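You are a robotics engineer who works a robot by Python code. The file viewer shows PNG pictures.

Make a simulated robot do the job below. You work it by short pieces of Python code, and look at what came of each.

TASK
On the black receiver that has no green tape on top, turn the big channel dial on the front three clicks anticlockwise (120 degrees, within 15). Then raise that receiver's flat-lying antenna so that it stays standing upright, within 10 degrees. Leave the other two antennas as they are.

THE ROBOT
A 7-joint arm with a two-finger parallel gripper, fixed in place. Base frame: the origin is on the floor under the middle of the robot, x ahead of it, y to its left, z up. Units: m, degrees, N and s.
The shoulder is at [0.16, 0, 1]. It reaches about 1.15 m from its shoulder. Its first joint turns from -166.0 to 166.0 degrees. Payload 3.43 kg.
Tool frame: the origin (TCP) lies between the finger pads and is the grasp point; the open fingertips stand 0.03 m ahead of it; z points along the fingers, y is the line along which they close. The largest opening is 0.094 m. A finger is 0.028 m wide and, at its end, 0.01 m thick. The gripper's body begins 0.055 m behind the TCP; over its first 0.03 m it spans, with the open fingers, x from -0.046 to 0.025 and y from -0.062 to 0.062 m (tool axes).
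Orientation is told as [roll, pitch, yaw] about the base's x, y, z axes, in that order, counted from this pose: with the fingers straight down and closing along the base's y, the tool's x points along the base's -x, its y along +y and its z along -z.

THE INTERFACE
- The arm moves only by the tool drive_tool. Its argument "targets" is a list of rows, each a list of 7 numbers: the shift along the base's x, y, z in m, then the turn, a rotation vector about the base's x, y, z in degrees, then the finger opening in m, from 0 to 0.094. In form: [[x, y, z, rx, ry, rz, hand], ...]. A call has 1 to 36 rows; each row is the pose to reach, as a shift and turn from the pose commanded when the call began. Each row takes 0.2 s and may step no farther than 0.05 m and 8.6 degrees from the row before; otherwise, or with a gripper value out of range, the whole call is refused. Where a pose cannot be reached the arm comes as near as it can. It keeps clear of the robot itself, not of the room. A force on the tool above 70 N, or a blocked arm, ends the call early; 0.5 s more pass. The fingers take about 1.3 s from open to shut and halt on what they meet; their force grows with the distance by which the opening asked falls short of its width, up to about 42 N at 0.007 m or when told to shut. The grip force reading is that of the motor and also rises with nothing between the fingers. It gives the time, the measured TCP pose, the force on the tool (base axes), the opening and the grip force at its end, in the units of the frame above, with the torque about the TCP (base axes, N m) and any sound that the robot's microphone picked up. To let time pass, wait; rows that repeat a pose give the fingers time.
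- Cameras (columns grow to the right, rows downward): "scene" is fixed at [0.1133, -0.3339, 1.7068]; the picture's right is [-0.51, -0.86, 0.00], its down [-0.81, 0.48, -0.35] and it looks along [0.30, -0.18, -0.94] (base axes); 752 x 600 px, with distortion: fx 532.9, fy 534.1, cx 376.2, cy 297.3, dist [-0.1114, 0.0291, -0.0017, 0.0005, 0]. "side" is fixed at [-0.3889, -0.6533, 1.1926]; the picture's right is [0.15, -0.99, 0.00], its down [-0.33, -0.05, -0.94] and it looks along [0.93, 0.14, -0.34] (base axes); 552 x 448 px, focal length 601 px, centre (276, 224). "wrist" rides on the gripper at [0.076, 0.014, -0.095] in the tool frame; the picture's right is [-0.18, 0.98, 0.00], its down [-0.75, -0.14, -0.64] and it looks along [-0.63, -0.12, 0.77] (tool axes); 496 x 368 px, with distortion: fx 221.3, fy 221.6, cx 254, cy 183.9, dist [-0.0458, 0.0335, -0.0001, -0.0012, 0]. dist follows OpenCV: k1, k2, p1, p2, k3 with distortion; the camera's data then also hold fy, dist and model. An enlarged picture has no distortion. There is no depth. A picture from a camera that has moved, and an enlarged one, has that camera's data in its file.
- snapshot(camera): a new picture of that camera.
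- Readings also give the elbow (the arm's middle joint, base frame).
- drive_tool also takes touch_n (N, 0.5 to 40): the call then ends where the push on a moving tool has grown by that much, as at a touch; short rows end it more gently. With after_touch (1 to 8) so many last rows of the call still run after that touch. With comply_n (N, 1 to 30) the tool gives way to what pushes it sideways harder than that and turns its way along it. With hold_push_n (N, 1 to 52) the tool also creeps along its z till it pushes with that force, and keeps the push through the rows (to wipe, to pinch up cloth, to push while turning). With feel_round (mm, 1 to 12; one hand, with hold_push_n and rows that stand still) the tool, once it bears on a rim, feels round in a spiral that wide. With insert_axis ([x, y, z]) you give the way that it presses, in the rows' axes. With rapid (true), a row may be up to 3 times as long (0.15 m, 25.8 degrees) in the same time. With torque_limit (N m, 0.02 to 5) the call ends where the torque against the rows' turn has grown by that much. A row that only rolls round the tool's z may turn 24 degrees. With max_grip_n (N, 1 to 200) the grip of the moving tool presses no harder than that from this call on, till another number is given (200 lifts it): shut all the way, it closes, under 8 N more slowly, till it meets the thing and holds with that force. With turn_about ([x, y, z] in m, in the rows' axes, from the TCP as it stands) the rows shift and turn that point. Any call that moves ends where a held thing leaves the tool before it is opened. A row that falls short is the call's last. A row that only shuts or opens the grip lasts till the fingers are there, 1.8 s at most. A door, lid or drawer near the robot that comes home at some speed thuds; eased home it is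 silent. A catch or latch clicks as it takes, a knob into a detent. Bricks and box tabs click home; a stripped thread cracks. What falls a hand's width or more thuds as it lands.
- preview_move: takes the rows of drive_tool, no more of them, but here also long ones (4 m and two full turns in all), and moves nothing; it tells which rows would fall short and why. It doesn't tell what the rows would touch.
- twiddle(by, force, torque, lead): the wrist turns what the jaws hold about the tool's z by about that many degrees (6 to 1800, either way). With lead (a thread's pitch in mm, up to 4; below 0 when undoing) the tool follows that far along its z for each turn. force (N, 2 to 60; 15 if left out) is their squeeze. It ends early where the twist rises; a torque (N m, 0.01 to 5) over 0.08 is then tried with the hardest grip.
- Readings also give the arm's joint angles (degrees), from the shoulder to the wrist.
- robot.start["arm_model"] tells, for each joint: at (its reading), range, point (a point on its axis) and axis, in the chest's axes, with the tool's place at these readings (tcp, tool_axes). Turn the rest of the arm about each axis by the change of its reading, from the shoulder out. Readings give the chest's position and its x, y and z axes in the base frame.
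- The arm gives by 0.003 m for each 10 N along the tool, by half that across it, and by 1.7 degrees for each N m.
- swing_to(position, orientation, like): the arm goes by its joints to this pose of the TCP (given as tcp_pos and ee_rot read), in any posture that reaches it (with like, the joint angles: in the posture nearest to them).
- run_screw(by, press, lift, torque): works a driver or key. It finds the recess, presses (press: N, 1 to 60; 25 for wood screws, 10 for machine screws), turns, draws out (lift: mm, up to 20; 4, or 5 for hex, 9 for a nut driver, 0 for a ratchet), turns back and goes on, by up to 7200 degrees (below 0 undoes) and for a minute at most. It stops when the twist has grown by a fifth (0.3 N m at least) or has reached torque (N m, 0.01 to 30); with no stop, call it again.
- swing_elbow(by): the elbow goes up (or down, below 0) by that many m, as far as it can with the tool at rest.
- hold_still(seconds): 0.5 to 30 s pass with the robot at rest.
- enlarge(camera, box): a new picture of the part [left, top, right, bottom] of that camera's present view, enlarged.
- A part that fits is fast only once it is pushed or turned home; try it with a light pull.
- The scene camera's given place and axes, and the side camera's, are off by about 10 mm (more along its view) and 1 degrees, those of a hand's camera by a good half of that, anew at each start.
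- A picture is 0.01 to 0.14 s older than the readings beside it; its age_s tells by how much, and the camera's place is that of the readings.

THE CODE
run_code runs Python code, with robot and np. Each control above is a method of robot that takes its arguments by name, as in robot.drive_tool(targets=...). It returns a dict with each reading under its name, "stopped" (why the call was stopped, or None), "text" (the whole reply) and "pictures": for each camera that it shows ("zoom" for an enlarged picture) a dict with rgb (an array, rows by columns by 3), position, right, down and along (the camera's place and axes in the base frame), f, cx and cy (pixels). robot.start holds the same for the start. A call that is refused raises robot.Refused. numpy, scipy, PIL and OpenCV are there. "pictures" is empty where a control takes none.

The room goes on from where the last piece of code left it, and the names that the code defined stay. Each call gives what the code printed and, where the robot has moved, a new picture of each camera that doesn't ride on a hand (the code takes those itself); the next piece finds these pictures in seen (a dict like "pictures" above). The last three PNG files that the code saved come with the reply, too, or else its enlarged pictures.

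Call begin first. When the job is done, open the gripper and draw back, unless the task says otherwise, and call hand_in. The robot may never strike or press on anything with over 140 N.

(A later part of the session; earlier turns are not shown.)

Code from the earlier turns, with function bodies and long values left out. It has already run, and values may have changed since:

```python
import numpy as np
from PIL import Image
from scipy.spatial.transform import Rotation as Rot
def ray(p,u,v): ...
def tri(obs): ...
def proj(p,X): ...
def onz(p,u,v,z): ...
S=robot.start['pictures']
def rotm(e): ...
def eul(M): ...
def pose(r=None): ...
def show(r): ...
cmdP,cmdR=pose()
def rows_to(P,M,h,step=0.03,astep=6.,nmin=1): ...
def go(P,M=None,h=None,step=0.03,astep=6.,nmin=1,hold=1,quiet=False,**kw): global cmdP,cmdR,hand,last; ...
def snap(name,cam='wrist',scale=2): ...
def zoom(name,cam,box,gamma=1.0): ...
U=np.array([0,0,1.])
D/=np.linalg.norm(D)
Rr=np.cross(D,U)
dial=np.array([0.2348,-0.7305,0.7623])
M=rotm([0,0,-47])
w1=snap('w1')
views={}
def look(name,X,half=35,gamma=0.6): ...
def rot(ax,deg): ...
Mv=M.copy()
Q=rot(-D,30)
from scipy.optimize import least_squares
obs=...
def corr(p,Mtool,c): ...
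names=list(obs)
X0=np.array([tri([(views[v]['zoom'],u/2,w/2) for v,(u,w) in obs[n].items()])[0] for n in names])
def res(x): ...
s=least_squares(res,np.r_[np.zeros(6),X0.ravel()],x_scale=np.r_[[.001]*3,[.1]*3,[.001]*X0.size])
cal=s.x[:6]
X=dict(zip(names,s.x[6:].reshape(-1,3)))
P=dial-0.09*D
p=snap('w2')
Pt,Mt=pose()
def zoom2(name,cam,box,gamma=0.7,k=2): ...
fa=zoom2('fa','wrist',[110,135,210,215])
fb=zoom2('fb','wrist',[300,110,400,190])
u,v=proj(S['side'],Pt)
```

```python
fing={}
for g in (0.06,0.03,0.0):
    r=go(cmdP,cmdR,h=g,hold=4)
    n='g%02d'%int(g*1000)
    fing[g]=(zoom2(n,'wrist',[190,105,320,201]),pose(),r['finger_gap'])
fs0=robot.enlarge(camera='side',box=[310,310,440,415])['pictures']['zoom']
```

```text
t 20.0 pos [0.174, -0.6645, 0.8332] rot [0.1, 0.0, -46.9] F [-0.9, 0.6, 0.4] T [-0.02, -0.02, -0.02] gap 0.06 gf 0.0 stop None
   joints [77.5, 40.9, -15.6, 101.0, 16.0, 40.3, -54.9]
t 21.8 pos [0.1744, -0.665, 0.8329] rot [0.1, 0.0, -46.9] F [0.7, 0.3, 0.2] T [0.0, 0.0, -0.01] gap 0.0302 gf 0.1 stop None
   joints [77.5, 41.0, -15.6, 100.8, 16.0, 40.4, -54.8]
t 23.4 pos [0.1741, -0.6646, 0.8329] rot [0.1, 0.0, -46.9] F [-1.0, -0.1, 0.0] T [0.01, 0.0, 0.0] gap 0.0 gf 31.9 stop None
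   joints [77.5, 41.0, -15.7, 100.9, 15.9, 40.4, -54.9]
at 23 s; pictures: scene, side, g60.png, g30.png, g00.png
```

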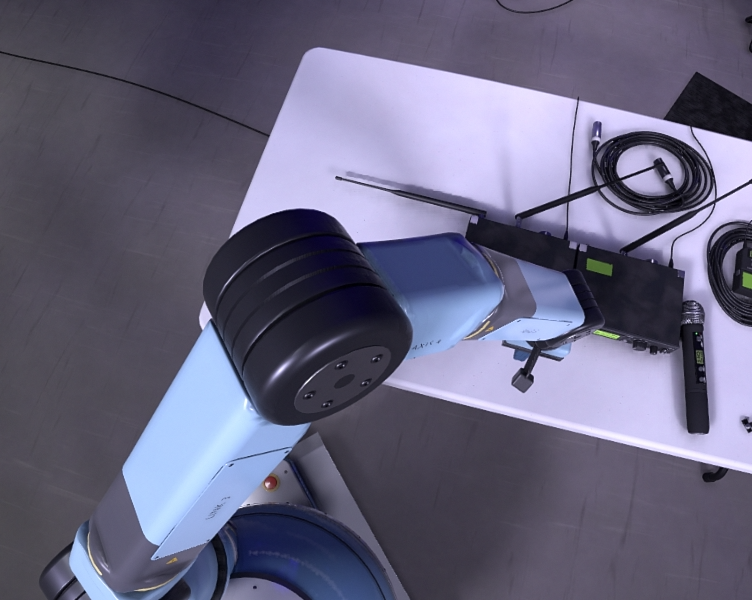

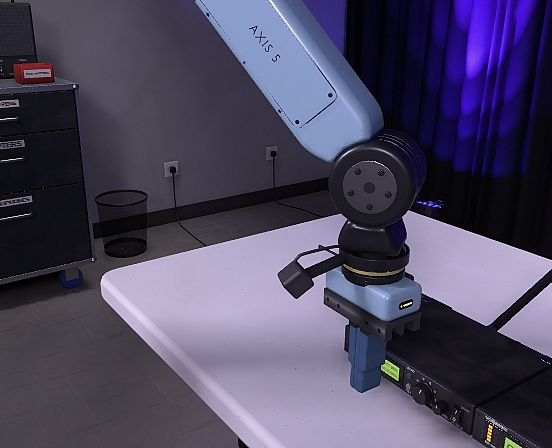

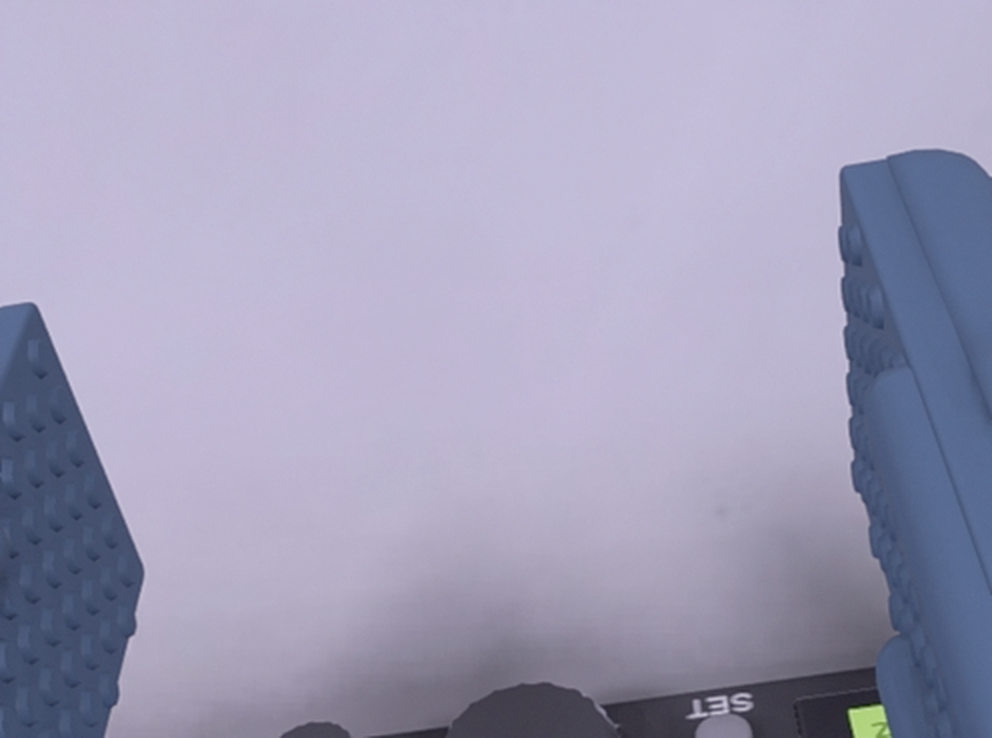

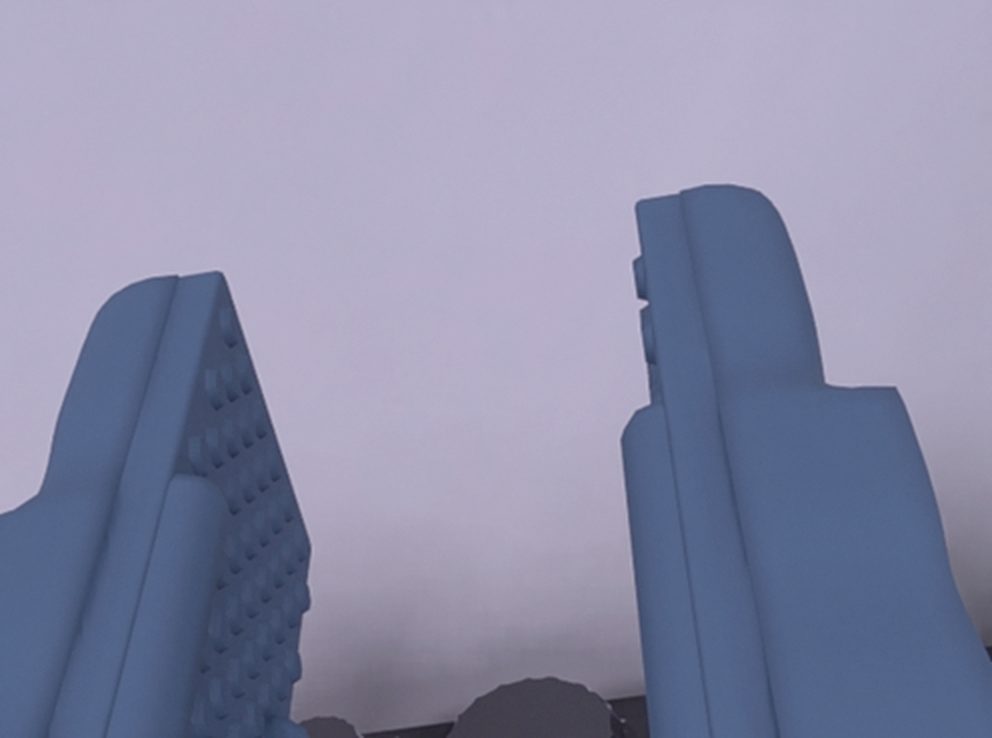

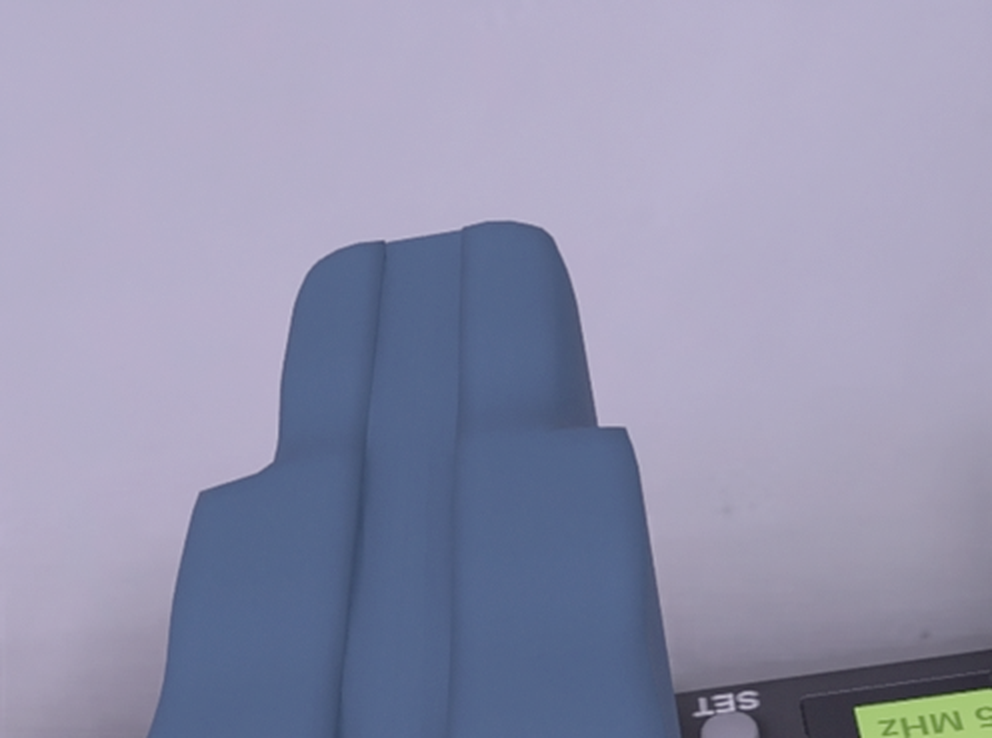

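```python
fobs=[(fa,(Pt,Mt),(1,-0.047),(567,127)),(fb,(Pt,Mt),(1,0.047),(322,108)),(fa,(Pt,Mt),(-1,-0.047),(726,445)),(fb,(Pt,Mt),(-1,0.047),(305,480)),
(fing[0.06][0],fing[0.06][1],(1,-0.03),(34,302)),(fing[0.06][0],fing[0.06][1],(1,0.03),(841,167)),(fing[0.06][0],fing[0.06][1],(-1,-0.03),(144,572)),
(fing[0.03][0],fing[0.03][1],(1,-0.0151),(221,270)),(fing[0.03][0],fing[0.03][1],(1,0.0151),(636,202)),(fing[0.03][0],fing[0.03][1],(-1,-0.0151),(311,548)),
(fing[0.0][0],fing[0.0][1],(1,0),(424,236))]
for p,(Pp,Mp),_,_ in fobs[::3]: print(Mp.T@(p['position']-Pp), Mp.T@p['along'])
VN=['v0','v1','v2','v3','v4','v5']
def res2(x,wf=1):
    c=x[:6];fw,fz,fy,fx=x[6:10];dv=x[10:28].reshape(-1,3);X=x[28:].reshape(-1,3);o=[]
    cams={v:corr(views[v]['zoom'],views[v]['pose'][1],c) for v in VN}
    for i,v in enumerate(VN): cams[v]['position']=cams[v]['position']+dv[i]
    for n,Xi in zip(names,X):
        for v,(u,w) in obs[n].items(): o+=list((proj(cams[v],Xi)-np.array([u/2,w/2]))/0.7)
    for p,(Pp,Mp),(sx,y),(u,w) in fobs:
        o+=list(wf*(proj(corr(p,Mp,c),Pp+Mp@np.array([sx*fw+fx,y+np.sign(y)*fy,fz]))-np.array([u/2,w/2]))/1.5)
    o+=list(c[:3]/0.005)+list(c[3:]/0.6)+list(dv.ravel()/0.0005)+[(fw-0.014)/0.001,(fz-0.03)/0.002,fy/0.001,fx/0.001]
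    return np.array(o)
x0=np.r_[cal,0.014,0.03,0,0,np.zeros(18),s.x[6:]]
s2=least_squares(res2,x0,x_scale=np.r_[[.001]*3,[.1]*3,[.001]*(len(x0)-6)])
print(np.sqrt(np.mean(s2.fun**2)),s2.x[:10]);print(s2.x[10:28].reshape(-1,3)*1000)
cov=np.linalg.inv(s2.jac.T@s2.jac);print('sd',np.sqrt(np.diag(cov))[:10],np.sqrt(np.diag(cov))[28:31])
print(s2.fun[-28-22:-28])
cal=s2.x[:6]
X=dict(zip(names,s2.x[28:].reshape(-1,3)))
for n in names: d=X[n]-dial; print(n,X[n],'R,D,U mm',np.round(1000*np.array([d@Rr,d@D,d@U]),1))
```

```text
[ 0.0749  0.0119 -0.0953] [-0.6303 -0.1183  0.7672]
[ 0.0749  0.0119 -0.0953] [-0.6303 -0.1183  0.7672]
[ 0.0761  0.0133 -0.0944] [-0.6322 -0.1185  0.7657]
[ 0.0757  0.0136 -0.0952] [-0.6313 -0.1185  0.7664]
1.08397287536844 [-0.004   0.0013  0.009  -0.2942 -0.1513 -0.6495  0.0138  0.0281  0.0007
 -0.0004]
[[-1.205  -1.4875  0.1383]
 [ 0.5165 -0.0623  0.5036]
 [ 0.3837  0.4698 -0.7588]
 [ 0.414  -0.0781  0.022 ]
 [-0.7197  1.4487 -0.7004]
 [ 0.6104 -0.2906  0.7952]]
sd [0.0007 0.0005 0.0011 0.1705 0.115  0.1297 0.0001 0.0011 0.0002 0.0007] [0.0004 0.0004 0.001 ]
[ 3.7583 -4.5538  3.8646 -2.6817  3.2502 -2.7931  2.2406 -1.028  -0.7696
  2.2269 -2.2774  3.764  -1.018   3.1503 -2.0536  0.565  -3.4761  1.0203
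 -2.7843  1.1147 -1.4707  0.9608]
d2 [ 0.2443 -0.7256  0.7606] R,D,U mm [-10.3   2.9  -1.7]
d3 [ 0.2429 -0.7269  0.7715] R,D,U mm [-8.4  2.9  9.2]
d4 [ 0.2369 -0.7328  0.7784] R,D,U mm [ 0.1  3.1 16.1]
d5 [ 0.2291 -0.7404  0.7783] R,D,U mm [10.9  3.4 16. ]
d6 [ 0.2231 -0.7461  0.7713] R,D,U mm [19.2  3.5  9. ]
d7 [ 0.2218 -0.7475  0.7605] R,D,U mm [21.1  3.6 -1.8]
pin [ 0.2227 -0.7283  0.7674] R,D,U mm [ 7.4 -9.9  5.1]
pout [ 0.2213 -0.73    0.7735] R,D,U mm [ 9.5 -9.6 11.2]
lin [ 0.2025 -0.7465  0.7635] R,D,U mm [ 34.5 -10.4   1.2]
lout [ 0.2026 -0.7466  0.7672] R,D,U mm [ 34.5 -10.2   4.9]
set [ 0.2501 -0.7175  0.7565] R,D,U mm [-20.    0.9  -5.8]
sync [ 0.2498 -0.7175  0.7721] R,D,U mm [-19.8   0.8   9.8]
O [ 0.1941 -0.7659  0.7572] R,D,U mm [53.9 -1.9 -5.1]
lcdT [ 0.2626 -0.7059  0.7734] R,D,U mm [-37.1   1.   11.1]
lcdB [ 0.2626 -0.7058  0.7546] R,D,U mm [-37.2   0.9  -7.7]
at 23 s; pictures: none, as the robot has not moved
```

```python
for i in range(3):
    r=robot.snapshot(camera='wrist'); p=r['pictures']['wrist']
    print({k:v for k,v in r.items() if k not in('pictures',)})
    h=robot.hold_still(seconds=0.5); show(h); Pp,Mp=pose(h)
    print(Mp.T@(p['position']-Pp), Mp.T@p['along'],Mp.T@p['right'])
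print(cmdP,eul(cmdR))
p=S['wrist'];Pp,Mp=pose(robot.start);print(Mp.T@(p['position']-Pp), Mp.T@p['along'],Mp.T@p['right'])
for v in VN:
    p=views[v]['zoom'];Pp,Mp=views[v]['pose'];print(v,Mp.T@(p['position']-Pp), Mp.T@p['along'],Mp.T@p['right'], views[v]['full']['position']-p['position'])
```

```text
{'stopped': None, 'text': 'taken', 'taken': ''}
t 23.9 pos [0.1741, -0.6646, 0.8329] rot [0.1, 0.0, -46.9] F [0.2, -0.5, 0.1] T [0.03, -0.01, 0.03] gap 0.0 gf 32.6 stop None
   joints [77.5, 41.0, -15.7, 100.9, 15.9, 40.4, -54.9]
[ 0.0757  0.0135 -0.0952] [-0.6311 -0.1186  0.7666] [-0.1841  0.9829  0.0005]
{'stopped': None, 'text': 'taken', 'taken': ''}
t 24.4 pos [0.1741, -0.6646, 0.8329] rot [0.1, 0.0, -46.9] F [-0.9, -0.6, 0.8] T [-0.02, 0.0, 0.0] gap 0.0 gf 32.6 stop None
   joints [77.5, 41.0, -15.7, 100.9, 15.9, 40.4, -54.9]
[ 0.0757  0.0135 -0.0952] [-0.6311 -0.1186  0.7666] [-0.1841  0.9829  0.0005]
{'stopped': None, 'text': 'taken', 'taken': ''}
t 24.9 pos [0.1741, -0.6646, 0.8329] rot [0.1, 0.0, -46.9] F [0.1, 0.2, -0.4] T [0.03, -0.02, -0.01] gap 0.0 gf 31.7 stop None
   joints [77.5, 41.0, -15.7, 100.9, 15.9, 40.4, -54.9]
[ 0.0757  0.0135 -0.0952] [-0.6311 -0.1186  0.7666] [-0.1841  0.9829  0.0005]
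[ 0.1734 -0.6647  0.83  ] [  0.   0. -47.]
[ 0.0754  0.0129 -0.0966] [-0.6308 -0.1174  0.7671] [-0.1854  0.9827 -0.0021]
v0 [ 0.0764  0.0149 -0.0958] [-0.6314 -0.1168  0.7667] [-0.1821  0.9833 -0.0002] [0. 0. 0.]
v1 [ 0.0754  0.0131 -0.0954] [-0.6295 -0.1198  0.7677] [-0.1849  0.9827  0.0018] [0. 0. 0.]
v2 [ 0.0751  0.0122 -0.0952] [-0.631  -0.1189  0.7667] [-0.1823  0.9832  0.0022] [0. 0. 0.]
v3 [ 0.077   0.012  -0.0969] [-0.6319 -0.1171  0.7662] [-0.1835  0.983  -0.0011] [0. 0. 0.]
v4 [ 0.0745  0.0138 -0.0963] [-0.629  -0.1175  0.7685] [-0.1829  0.9832  0.0006] [0. 0. 0.]
v5 [ 0.0765  0.0134 -0.0941] [-0.6324 -0.1202  0.7652] [-0.1849  0.9828  0.0015] [0. 0. 0.]
at 25 s; pictures: scene, side
```

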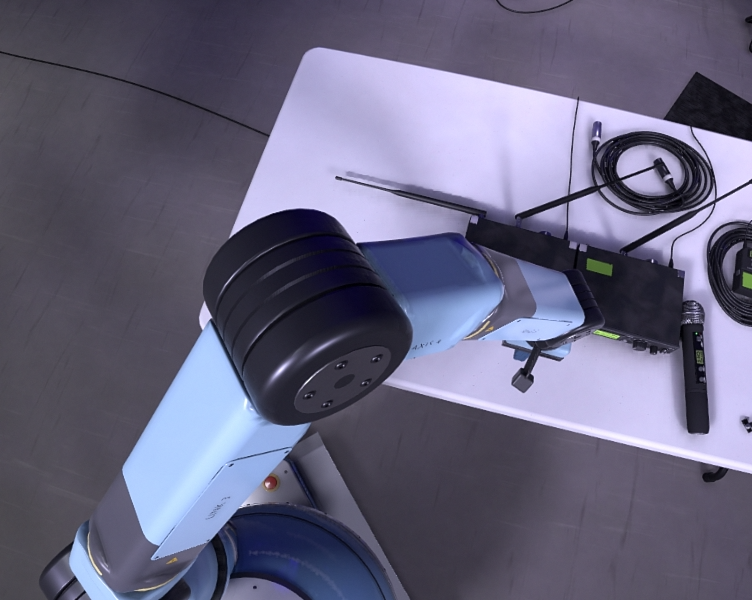

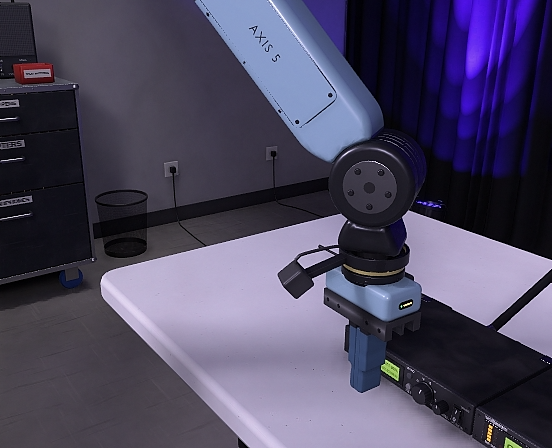

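```python
cm={'v0':(np.r_[(dial-0.03*D)[:2],0.90],Mv),'v1':(np.r_[(dial-0.05*D)[:2],0.82],Mv),'v2':(np.r_[(dial-0.05*D+0.015*Rr)[:2],0.785],Mv),
'v3':(np.r_[(dial+rot(U,40)@(-0.05*D))[:2],0.825],rot(U,40)@Mv),'v4':(np.r_[(dial+rot(U,-40)@(-0.05*D))[:2],0.825],rot(U,-40)@Mv),
'v5':(dial+rot(-D,30)@(-0.05*D+0.065*U),rot(-D,30)@Mv)}
def camR(p): 
    A=np.array([p['right'],p['down'],p['along']]).T; u,_,vt=np.linalg.svd(A); return u@vt
mt=np.mean([views[v]['pose'][1].T@(views[v]['zoom']['position']-views[v]['pose'][0]) for v in VN],0)
mR=Rot.from_matrix([views[v]['pose'][1].T@camR(views[v]['zoom']) for v in VN]).mean().as_matrix()
print(mt,mR.T)
def tool_from_cam(p):
    Mt=camR(p)@mR.T; return p['position']-Mt@mt,Mt
offs=[]
for v in VN:
    a,Ma=views[v]['pose'];b,Mb=tool_from_cam(views[v]['zoom']);c,Mc=cm[v]
    print(v,np.round((a-c)*1000,1),np.round((b-c)*1000,1),Rot.from_matrix(Ma@Mc.T).as_rotvec(degrees=True).round(2),Rot.from_matrix(Mb@Mc.T).as_rotvec(degrees=True).round(2))
    offs+=[a-c,b-c]
off=np.mean(offs,0);print(off)
def mkcam(p,Pt,Mt,c):
    q=dict(p); Rc=Mt@Rot.from_rotvec(c[3:6],degrees=True).as_matrix()@mR
    q['position']=Pt+Mt@(mt+c[:3]); q['right'],q['down'],q['along']=Rc.T; return q
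def res3(x):
    c=x[:6];fw,fz,fy,fx=x[6:10];dv=x[10:28].reshape(-1,3);X=x[28:].reshape(-1,3);o=[]
    cams={v:mkcam(views[v]['zoom'],cm[v][0]+off+dv[i],cm[v][1],c) for i,v in enumerate(VN)}
    for n,Xi in zip(names,X):
        for v,(u,w) in obs[n].items(): o+=list((proj(cams[v],Xi)-np.array([u/2,w/2]))/0.7)
    for p,_,(sx,y),(u,w) in fobs:
        o+=list((proj(mkcam(p,np.zeros(3),np.eye(3),c),np.array([sx*fw+fx,y+np.sign(y)*fy,fz]))-np.array([u/2,w/2]))/1.5)
    o+=list(c[:3]/0.005)+list(c[3:]/0.6)+list(dv.ravel()/0.0004)+[(fw-0.014)/0.001,(fz-0.03)/0.001,fy/0.001,fx/0.0005]
    return np.array(o)
s3=least_squares(res3,s2.x,x_scale=np.r_[[.001]*3,[.1]*3,[.001]*(len(x0)-6)])
print(np.sqrt(np.mean(s3.fun**2)),s3.x[:10]);print(s3.x[10:28].reshape(-1,3)*1000)
cov=np.linalg.inv(s3.jac.T@s3.jac);print('sd',np.sqrt(np.diag(cov))[:10],np.sqrt(np.diag(cov))[28:31])
print(s3.fun[-28-22:-28])
cal=s3.x[:6]
X=dict(zip(names,s3.x[28:].reshape(-1,3)))
for n in names: d=X[n]-dial; print(n,X[n],'R,D,U mm',np.round(1000*np.array([d@Rr,d@D,d@U]),1))
```

```text
[ 0.0758  0.0132 -0.0956] [[-0.1835  0.983   0.0008]
 [-0.7539 -0.1402 -0.6418]
 [-0.6308 -0.1184  0.7668]]
v0 [ 0.5 -2.3  2. ] [ 1.5 -0.7  2.2] [ 0.21 -0.08 -0.  ] [ 0.23 -0.13  0.08]
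v1 [-0.6  1.3  1.5] [-0.7  0.9  1.2] [ 0.21 -0.08 -0.  ] [ 0.24  0.01 -0.08]
v2 [ 0.5 -0.   3. ] [ 0.1 -1.3  2.6] [ 0.28 -0.15 -0.  ] [ 0.22 -0.09  0.06]
v3 [ 0.7 -0.2  0.7] [-0.5 -1.1  2. ] [ 0.2  -0.02 -0.1 ] [ 0.28 -0.11 -0.1 ]
v4 [-0.2  0.2  1.8] [ 0.6 -0.9  2.3] [-0.3  -0.02 -0.1 ] [-0.15 -0.05 -0.07]
v5 [-0.6 -0.6  3. ] [-1.4 -0.7  1.9] [ 0.21 -0.07 -0.  ] [ 0.06 -0.14 -0.01]
[ 0.     -0.0005  0.002 ]
0.6371036493484201 [-0.004   0.0021  0.0123 -0.0137 -0.3501 -0.1258  0.0136  0.0301  0.0007
  0.0001]
[[ 0.4053 -0.8282  0.0521]
 [-0.1832  1.198  -0.4337]
 [ 0.4708 -0.4355  0.2879]
 [-0.173  -0.1436 -0.1088]
 [-0.2763  0.1483  0.0397]
 [-0.2437  0.061   0.1628]]
sd [0.0005 0.0005 0.0008 0.1589 0.1111 0.126  0.0001 0.0007 0.0002 0.0004] [0.0003 0.0004 0.0007]
[-0.3865  0.3297  0.1003 -0.1209  0.0613 -0.19   -0.0363  0.1237  0.1693
 -0.0276 -0.3878 -0.086   0.2787  0.0797  0.1131  0.1858  0.0191 -0.3512
 -0.1419 -0.034   0.5458  0.0886]
d2 [ 0.2432 -0.7261  0.759 ] R,D,U mm [-9.1  2.5 -3.3]
d3 [ 0.2418 -0.7274  0.7698] R,D,U mm [-7.3  2.5  7.5]
d4 [ 0.2358 -0.7332  0.7767] R,D,U mm [ 1.1  2.6 14.4]
d5 [ 0.228  -0.7406  0.7768] R,D,U mm [11.8  2.8 14.5]
d6 [ 0.222  -0.7462  0.7699] R,D,U mm [20.1  2.8  7.6]
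d7 [ 0.2206 -0.7477  0.7592] R,D,U mm [22.1  2.9 -3.1]
pin [ 0.2217 -0.7286  0.7659] R,D,U mm [  8.3 -10.3   3.6]
pout [ 0.2203 -0.7302  0.7719] R,D,U mm [ 10.4 -10.1   9.6]
lin [ 0.2015 -0.7465  0.7622] R,D,U mm [ 35.3 -11.   -0.1]
lout [ 0.2016 -0.7465  0.7659] R,D,U mm [ 35.2 -10.9   3.6]
set [ 0.249  -0.7183  0.7548] R,D,U mm [-18.7   0.7  -7.5]
sync [ 0.2488 -0.7181  0.7703] R,D,U mm [-18.6   0.5   8. ]
O [ 0.193  -0.7657  0.7562] R,D,U mm [54.5 -2.8 -6.1]
lcdT [ 0.2616 -0.7068  0.7714] R,D,U mm [-35.8   0.9   9.1]
lcdB [ 0.2616 -0.7067  0.7528] R,D,U mm [-35.8   0.9  -9.5]
at 25 s; pictures: none, as the robot has not moved
```

```python
from PIL import ImageDraw
# work in commanded coordinates + off = true coordinates
vc={v:mkcam(views[v]['zoom'],cm[v][0]+off+s3.x[10:28].reshape(-1,3)[i],cm[v][1],cal) for i,v in enumerate(VN)}
C=dial+0.0065*Rr+0.0027*D-0.00045*U   # dial axis at the panel
def PP(r,d,u): return C+(r*Rr+d*D+u*U)/1000
def circ(dr,cam,r0,d,u0,rad,col,k=2):
    pts=[tuple(k*proj(cam,PP(r0+rad*np.cos(a),d,u0+rad*np.sin(a)))) for a in np.linspace(0,2*np.pi,60)]
    dr.line(pts,fill=col,width=1)
def base_img(p,k=2,gamma=0.6):
    im=Image.fromarray((255*(p['rgb']/255.)**gamma).astype(np.uint8)); return im.resize((int(im.width*k),int(im.height*k)),Image.LANCZOS)
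for v in ('v2','v3'):
    im=base_img(vc[v]);dr=ImageDraw.Draw(im)
    circ(dr,vc[v],0,-13,0,11,'red');circ(dr,vc[v],0,-2,0,12,'yellow');circ(dr,vc[v],0,0,0,13,'cyan')
    circ(dr,vc[v],28.7,-13.6,-2,5.7,'red');circ(dr,vc[v],28.7,0,-2,6.2,'yellow')
    for u in (20,22,-22): dr.line([tuple(2*proj(vc[v],PP(r,0,u))) for r in (-50,60)],fill='lime')
    im.save('o'+v+'.png')
P=dial-0.06*D; P[2]=0.785
go(P,Mv,hold=2)
P[2]=0.755
r=go(P,Mv,step=0.002,hold=0,touch_n=2.0); print(r['text'])
```

```text
t 25.8 pos [0.1945, -0.6865, 0.7881] rot [0.1, 0.0, -46.9] F [-0.3, 0.5, -0.8] T [0.01, -0.01, -0.05] gap 0.0 gf 32.6 stop None
   joints [77.0, 46.4, -14.5, 97.2, 16.9, 38.7, -53.6]
t 28.6 pos [0.1928, -0.6876, 0.7697] rot [0.0, -0.1, -46.9] F [-0.1, 0.2, 1.7] T [0.01, 0.0, -0.02] gap 0.0 gf 32.8 stop stopped in row 12: the force on the tool changed by as much as was asked; the commanded pose now lies on the row's line, as far along as the tool got
   joints [77.5, 47.8, -14.0, 97.1, 17.3, 37.2, -54.0]
time_s: 28.6
tcp_pos: [0.1928, -0.6876, 0.7697]
ee_rot: [0.0, -0.1, -46.9]
wrist_force: [-0.1, 0.2, 1.7]
wrist_torque: [0.01, 0.0, -0.02]
finger_gap: 0.0
finger_force: 32.8
joint angles: [77.5, 47.8, -14.0, 97.1, 17.3, 37.2, -54.0]
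elbow: [0.2366, -0.3914, 1.3084]
joints allow a turn about the tool's z of: [260.0, -180.0]
chest position: [0.1609, -0.0001, 0.9988]
chest axes: [[1.0, 0.0, -0.0003], [0.0, 1.0, 0.0], [0.0003, 0.0, 1.0]]
stopped in row 12: the force on the tool changed by as much as was asked; the commanded pose now lies on the row's line, as far along as the tool got
at 29 s; pictures: scene, side, ov2.png, ov3.png
```

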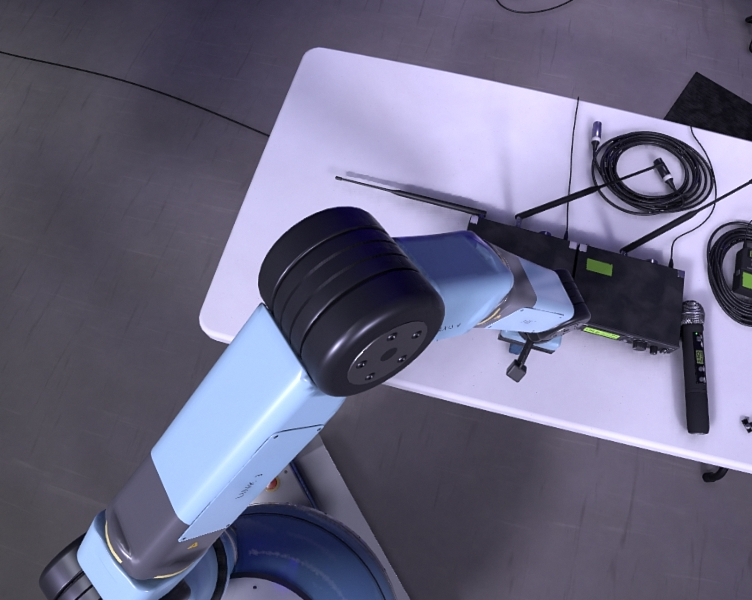

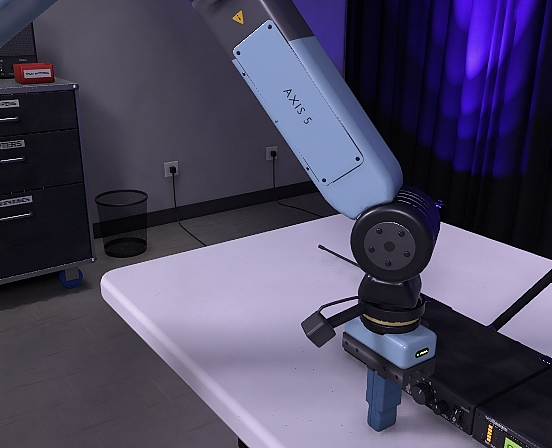

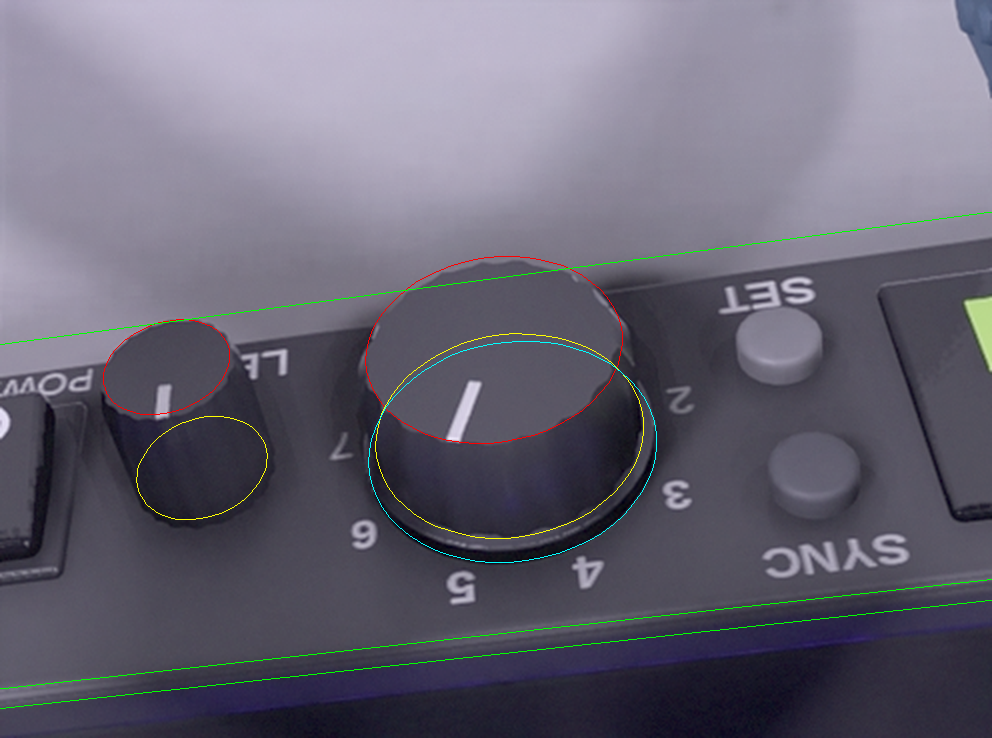

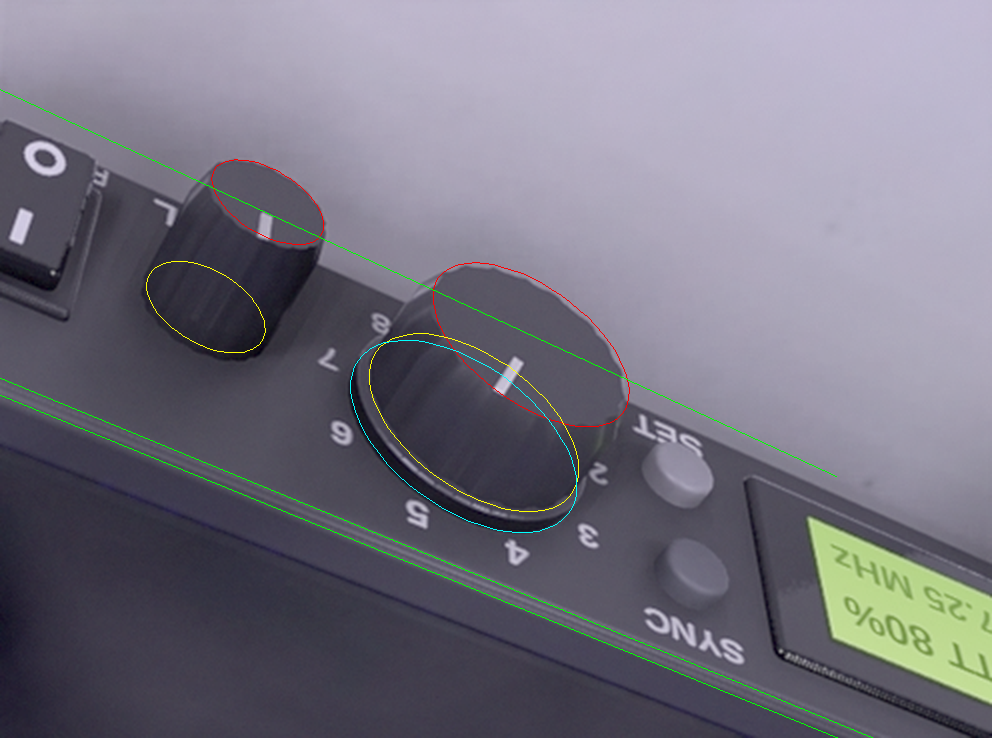

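```python
h=robot.hold_still(seconds=1.0); show(h)
pc=robot.snapshot(camera='wrist')['pictures']['wrist']; print(tool_from_cam(pc)[0])
zt=(h['tcp_pos'][2]+tool_from_cam(pc)[0][2]+0.7697)/3
cmdP=np.r_[(dial-0.06*D+off)[:2],zt]; cmdR=Mv.copy()   # from now on in true coordinates
log=[]
def rec():
    p=robot.snapshot(camera='wrist')['pictures']['wrist']
    a=pose()[0]-cmdP; b=tool_from_cam(p)[0]-cmdP; log.append((a,b))
    f=lambda d: np.round(1000*np.array([d@Rr,d@D,d@U]),1)
    print('   reading-cmd RDU',f(a),f(b),'rot',Rot.from_matrix(pose()[1]@cmdR.T).as_rotvec(degrees=True).round(2))
    return p
P=cmdP+np.array([0,0,0.08]); go(P,Mv,h=0.028,hold=3); rec()
ct=mkcam(w1,np.zeros(3),np.eye(3),cal)
for uv in [(128/2,561/2),(862/2,488/2)]:
    o,d=ray(ct,*uv); print('body corner',o+d*(-0.055-o[2])/d[2])
def dial_pose(phi,tau=6.,e=1.5,gap=5.5,dr=0.,du=0.,back=0.):
    # thin (+x) side of the hand faces the receiver; returns TCP and axes
    t=np.radians(tau)
    z=-np.cos(t)*U+np.sin(t)*D; x=np.cos(t)*D+np.sin(t)*U; y=np.cross(z,x)
    Mt=np.array([x,y,z]).T
    corner=-gap/1000*D-e/1000*U
    P=corner-Mt@np.array([0.014,0,0.03])+back/1000*U
    Q=rot(-D,phi)
    return C+(dr*Rr+du*U)/1000+Q@P,Q@Mt
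P1,M1=dial_pose(0,back=70,gap=30)
print(P1,eul(M1))
rv=[ [0,0,0,0,0,-180*(i+1)/24,0.028] for i in range(24)]
print(robot.preview_move(targets=rv)['text'])
```

```text
t 29.6 pos [0.1928, -0.6876, 0.7697] rot [0.0, -0.1, -46.9] F [-0.8, 0.7, 1.6] T [0.02, 0.02, -0.02] gap 0.0 gf 33.0 stop None
   joints [77.5, 47.8, -14.0, 97.1, 17.3, 37.2, -54.0]
[ 0.1934 -0.6875  0.7703]
t 30.9 pos [0.1935, -0.6877, 0.8479] rot [0.0, -0.1, -46.9] F [0.0, 0.2, -0.3] T [0.02, -0.02, -0.01] gap 0.0277 gf 0.1 stop None
   joints [76.1, 41.6, -15.8, 96.8, 15.2, 43.8, -52.3]
   reading-cmd RDU [ 0.7  0.2 -2. ] [-1.  -0.9 -0.8] rot [-0.07 -0.07  0.1 ]
body corner [ 0.0239 -0.0458 -0.055 ]
body corner [ 0.0238  0.0467 -0.055 ]
[ 0.1998 -0.7025  0.8587] [  0.       6.     133.0139]
every row is in reach
at 31 s; pictures: scene, side
```

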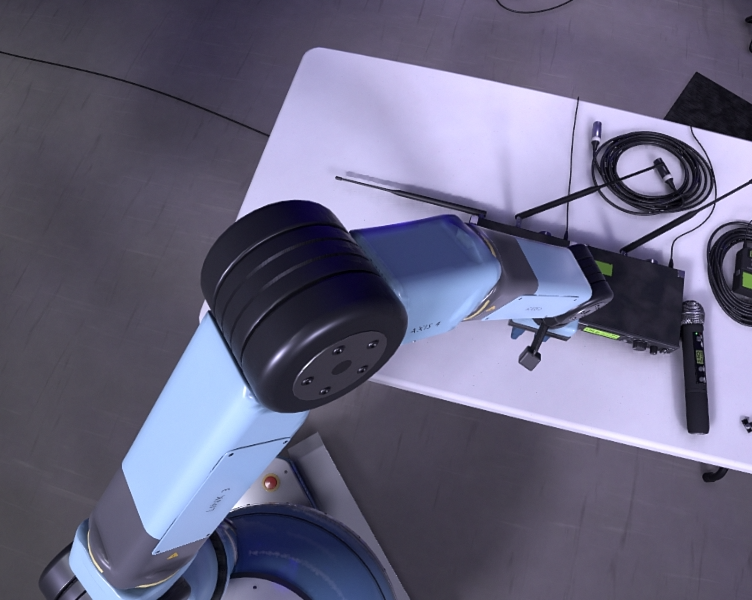

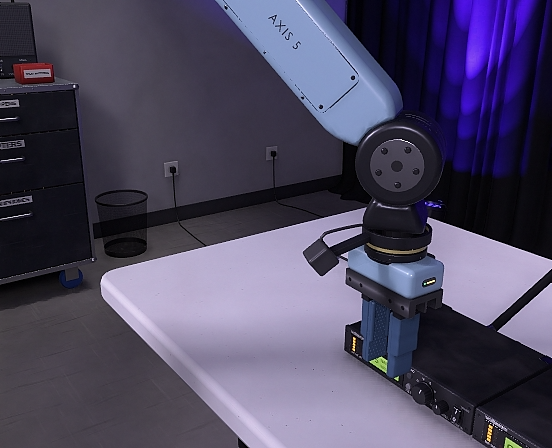

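```python
go(cmdP,rotm([0,0,-100]),hold=2); rec()
u,v=proj(S['side'],cmdP); a=zoom2('ha','side',[u-110,v-150,u+110,v+30],k=1.5,gamma=0.6)
go(cmdP,rotm([0,0,-165]),hold=2); rec()
u,v=proj(S['side'],cmdP); b=zoom2('hb','side',[u-110,v-150,u+110,v+30],k=1.5,gamma=0.6)
```

```text
t 33.2 pos [0.1932, -0.6872, 0.8491] rot [-0.1, 0.1, -99.9] F [0.8, -0.2, 0.2] T [0.03, 0.01, 0.0] gap 0.0277 gf 0.0 stop None
   joints [67.5, 43.9, -28.6, 96.7, 27.2, 46.4, -8.6]
   reading-cmd RDU [ 0.6 -0.4 -0.8] [ 1.3 -0.9 -0.5] rot [0.12 0.08 0.1 ]
t 35.9 pos [0.1937, -0.6874, 0.8493] rot [-0.2, 0.0, -164.9] F [0.0, -0.1, 0.2] T [0.01, 0.0, -0.01] gap 0.0277 gf 0.1 stop None
   joints [58.3, 48.7, -43.1, 96.6, 40.8, 51.8, 46.6]
   reading-cmd RDU [ 0.3  0.1 -0.6] [ 1.2  0.2 -0.9] rot [0.19 0.05 0.1 ]
at 36 s; pictures: scene, side, ha.png, hb.png
```

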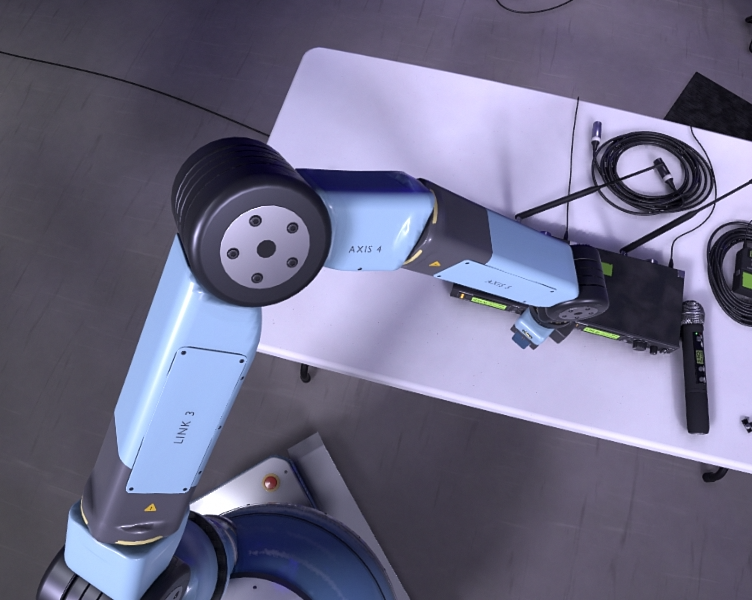

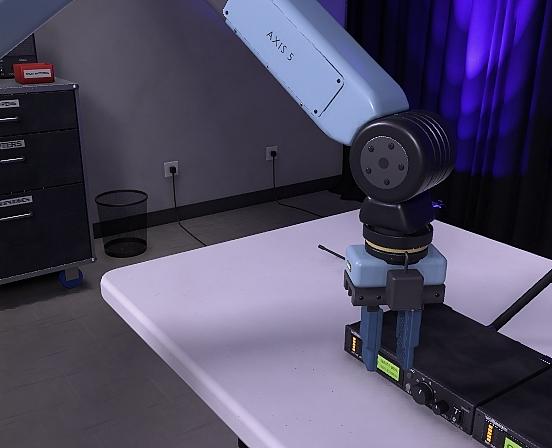

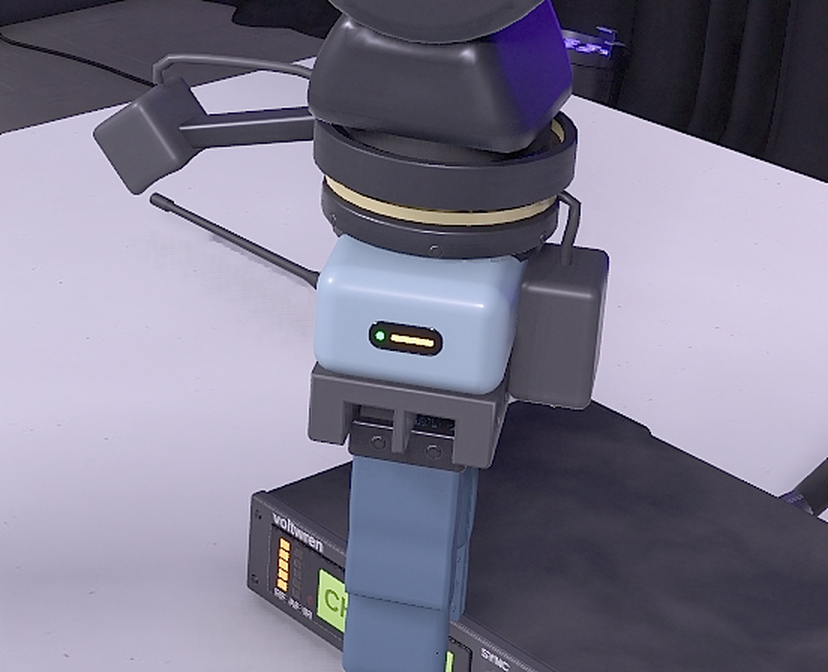

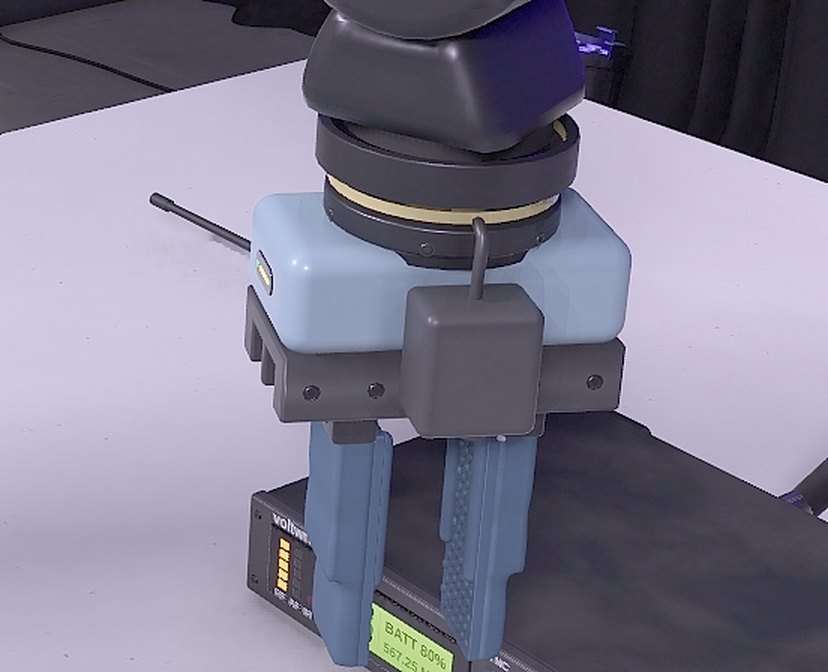

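```python
m=np.mean([x for ab in log for x in ab],0); print(m); cmdP=cmdP+m; log=[]
def dial_pose(phi,tau=5.,e=1.5,gap=5.5,dr=0.,du=0.,back=0.):
    t=np.radians(tau)
    z=-np.cos(t)*U+np.sin(t)*D; x=-(np.cos(t)*D+np.sin(t)*U); y=np.cross(z,x)
    Mt=np.array([x,y,z]).T
    corner=-gap/1000*D-e/1000*U
    P=corner-Mt@np.array([-0.014,0,0.03])+back/1000*U
    Q=rot(-D,phi)
    return C+(dr*Rr+du*U)/1000+Q@P,Q@Mt
go(cmdP,Mv,quiet=True)
P1,M1=dial_pose(18,back=35,gap=12)
go(P1,M1,hold=2); rec()
P1,M1=dial_pose(18,back=16,gap=7)
go(P1,M1,hold=3,step=0.005); rec()
def dlook(name,half=48,over=True):
    p=robot.snapshot(camera='wrist')['pictures']['wrist']
    u,v=proj(mkcam(p,cmdP,cmdR,cal),PP(5,-6,0)); hw=half*496/368
    z=robot.enlarge(camera='wrist',box=[int(u-hw),int(v-half),int(u+hw),int(v+half)])['pictures']['zoom']
    cam=mkcam(z,cmdP,cmdR,cal); im=base_img(z,gamma=0.55); dr=ImageDraw.Draw(im)
    if over:
        circ(dr,cam,0,-13,0,11,'red');circ(dr,cam,28.7,-13.6,-2,5.7,'red');circ(dr,cam,0,0,0,13,'cyan')
    im.save(name+'.png'); views[name]=dict(zoom=z,cmd=(cmdP.copy(),cmdR.copy()),pose=pose()); return cam
def slook(name):
    return zoom2(name,'side',[375,345,475,426],gamma=0.6,k=1.6)
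c=dlook('a1'); slook('s1');
```

```text
[-0.0006 -0.0002 -0.0009]
t 41.8 pos [0.2263, -0.7041, 0.8223] rot [-17.8, -4.8, -45.4] F [-1.1, 0.0, 0.7] T [0.01, -0.01, -0.03] gap 0.0277 gf 0.0 stop None
   joints [63.8, 43.4, -24.0, 102.8, 11.1, 22.5, -43.2]
   reading-cmd RDU [0.9 0.8 1.3] [ 1.1  0.8 -0.1] rot [ 0.15 -0.22  0.06]
t 43.3 pos [0.2254, -0.7109, 0.8035] rot [-17.8, -4.8, -45.4] F [-0.2, 0.1, 0.3] T [0.0, -0.01, 0.0] gap 0.0277 gf 0.1 stop None
   joints [64.8, 45.5, -23.1, 101.6, 11.5, 21.6, -43.3]
   reading-cmd RDU [0.3 0.1 0.6] [-0.2 -0.2 -0.3] rot [ 0.15 -0.22  0.06]
at 43 s; pictures: scene, side, a1.png, s1.png
```

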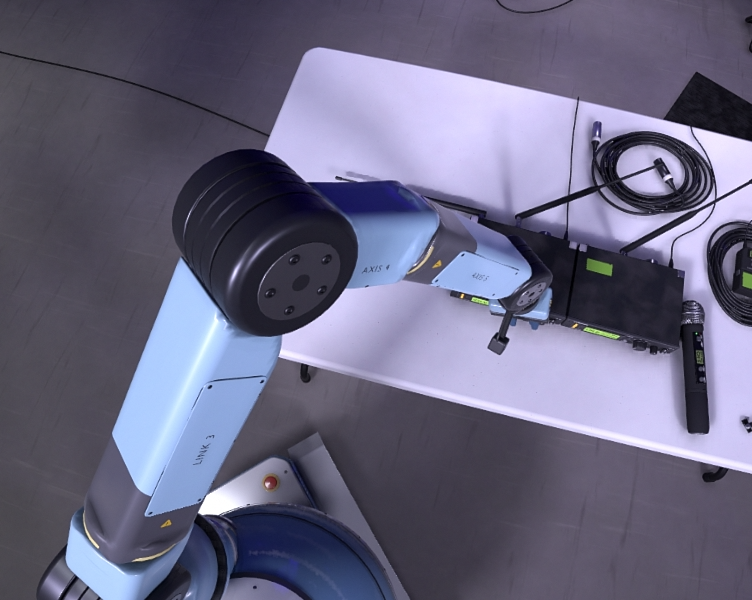

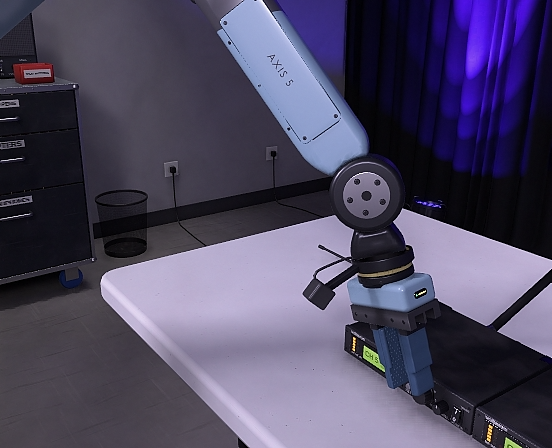

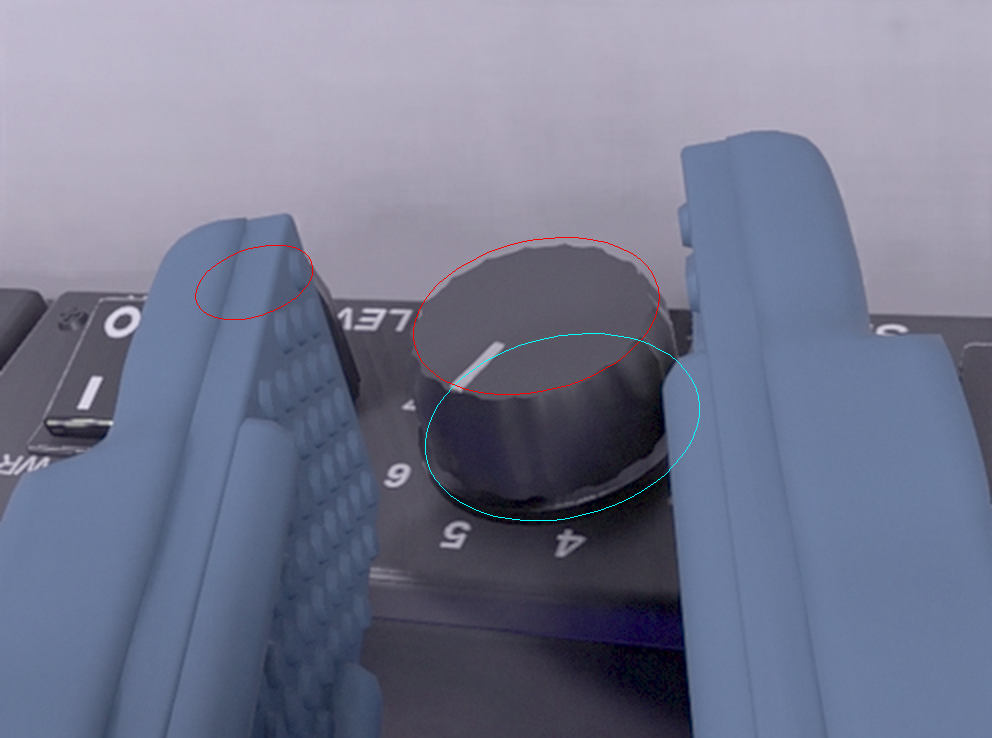

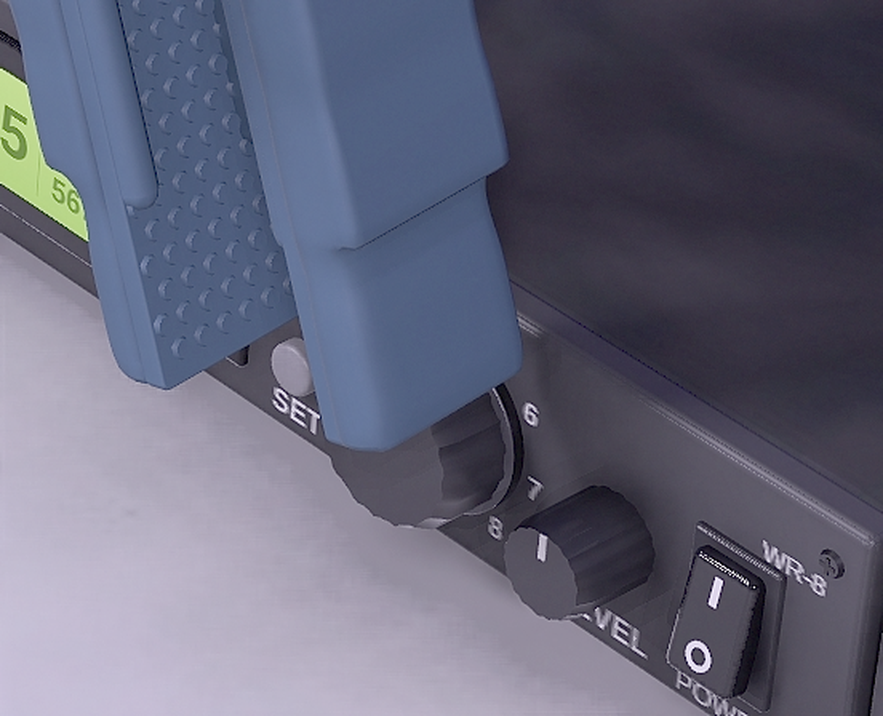

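```python
P1,M1=dial_pose(19,back=0,gap=5.5)
r=go(P1,M1,hold=3,step=0.002,touch_n=3.0); rec()
c=dlook('a2'); slook('s2');
```

```text
t 45.9 pos [0.224, -0.714, 0.7883] rot [-18.8, -5.0, -45.5] F [0.2, 0.4, 0.2] T [0.03, 0.0, 0.01] gap 0.0277 gf 0.2 stop None
   joints [64.8, 47.1, -23.2, 101.4, 11.5, 19.5, -42.9]
   reading-cmd RDU [-1.  -0.1  0.8] [ 0.6  0.5 -1. ] rot [-0.01 -0.38 -0.12]
at 46 s; pictures: scene, side, a2.png, s2.png
```

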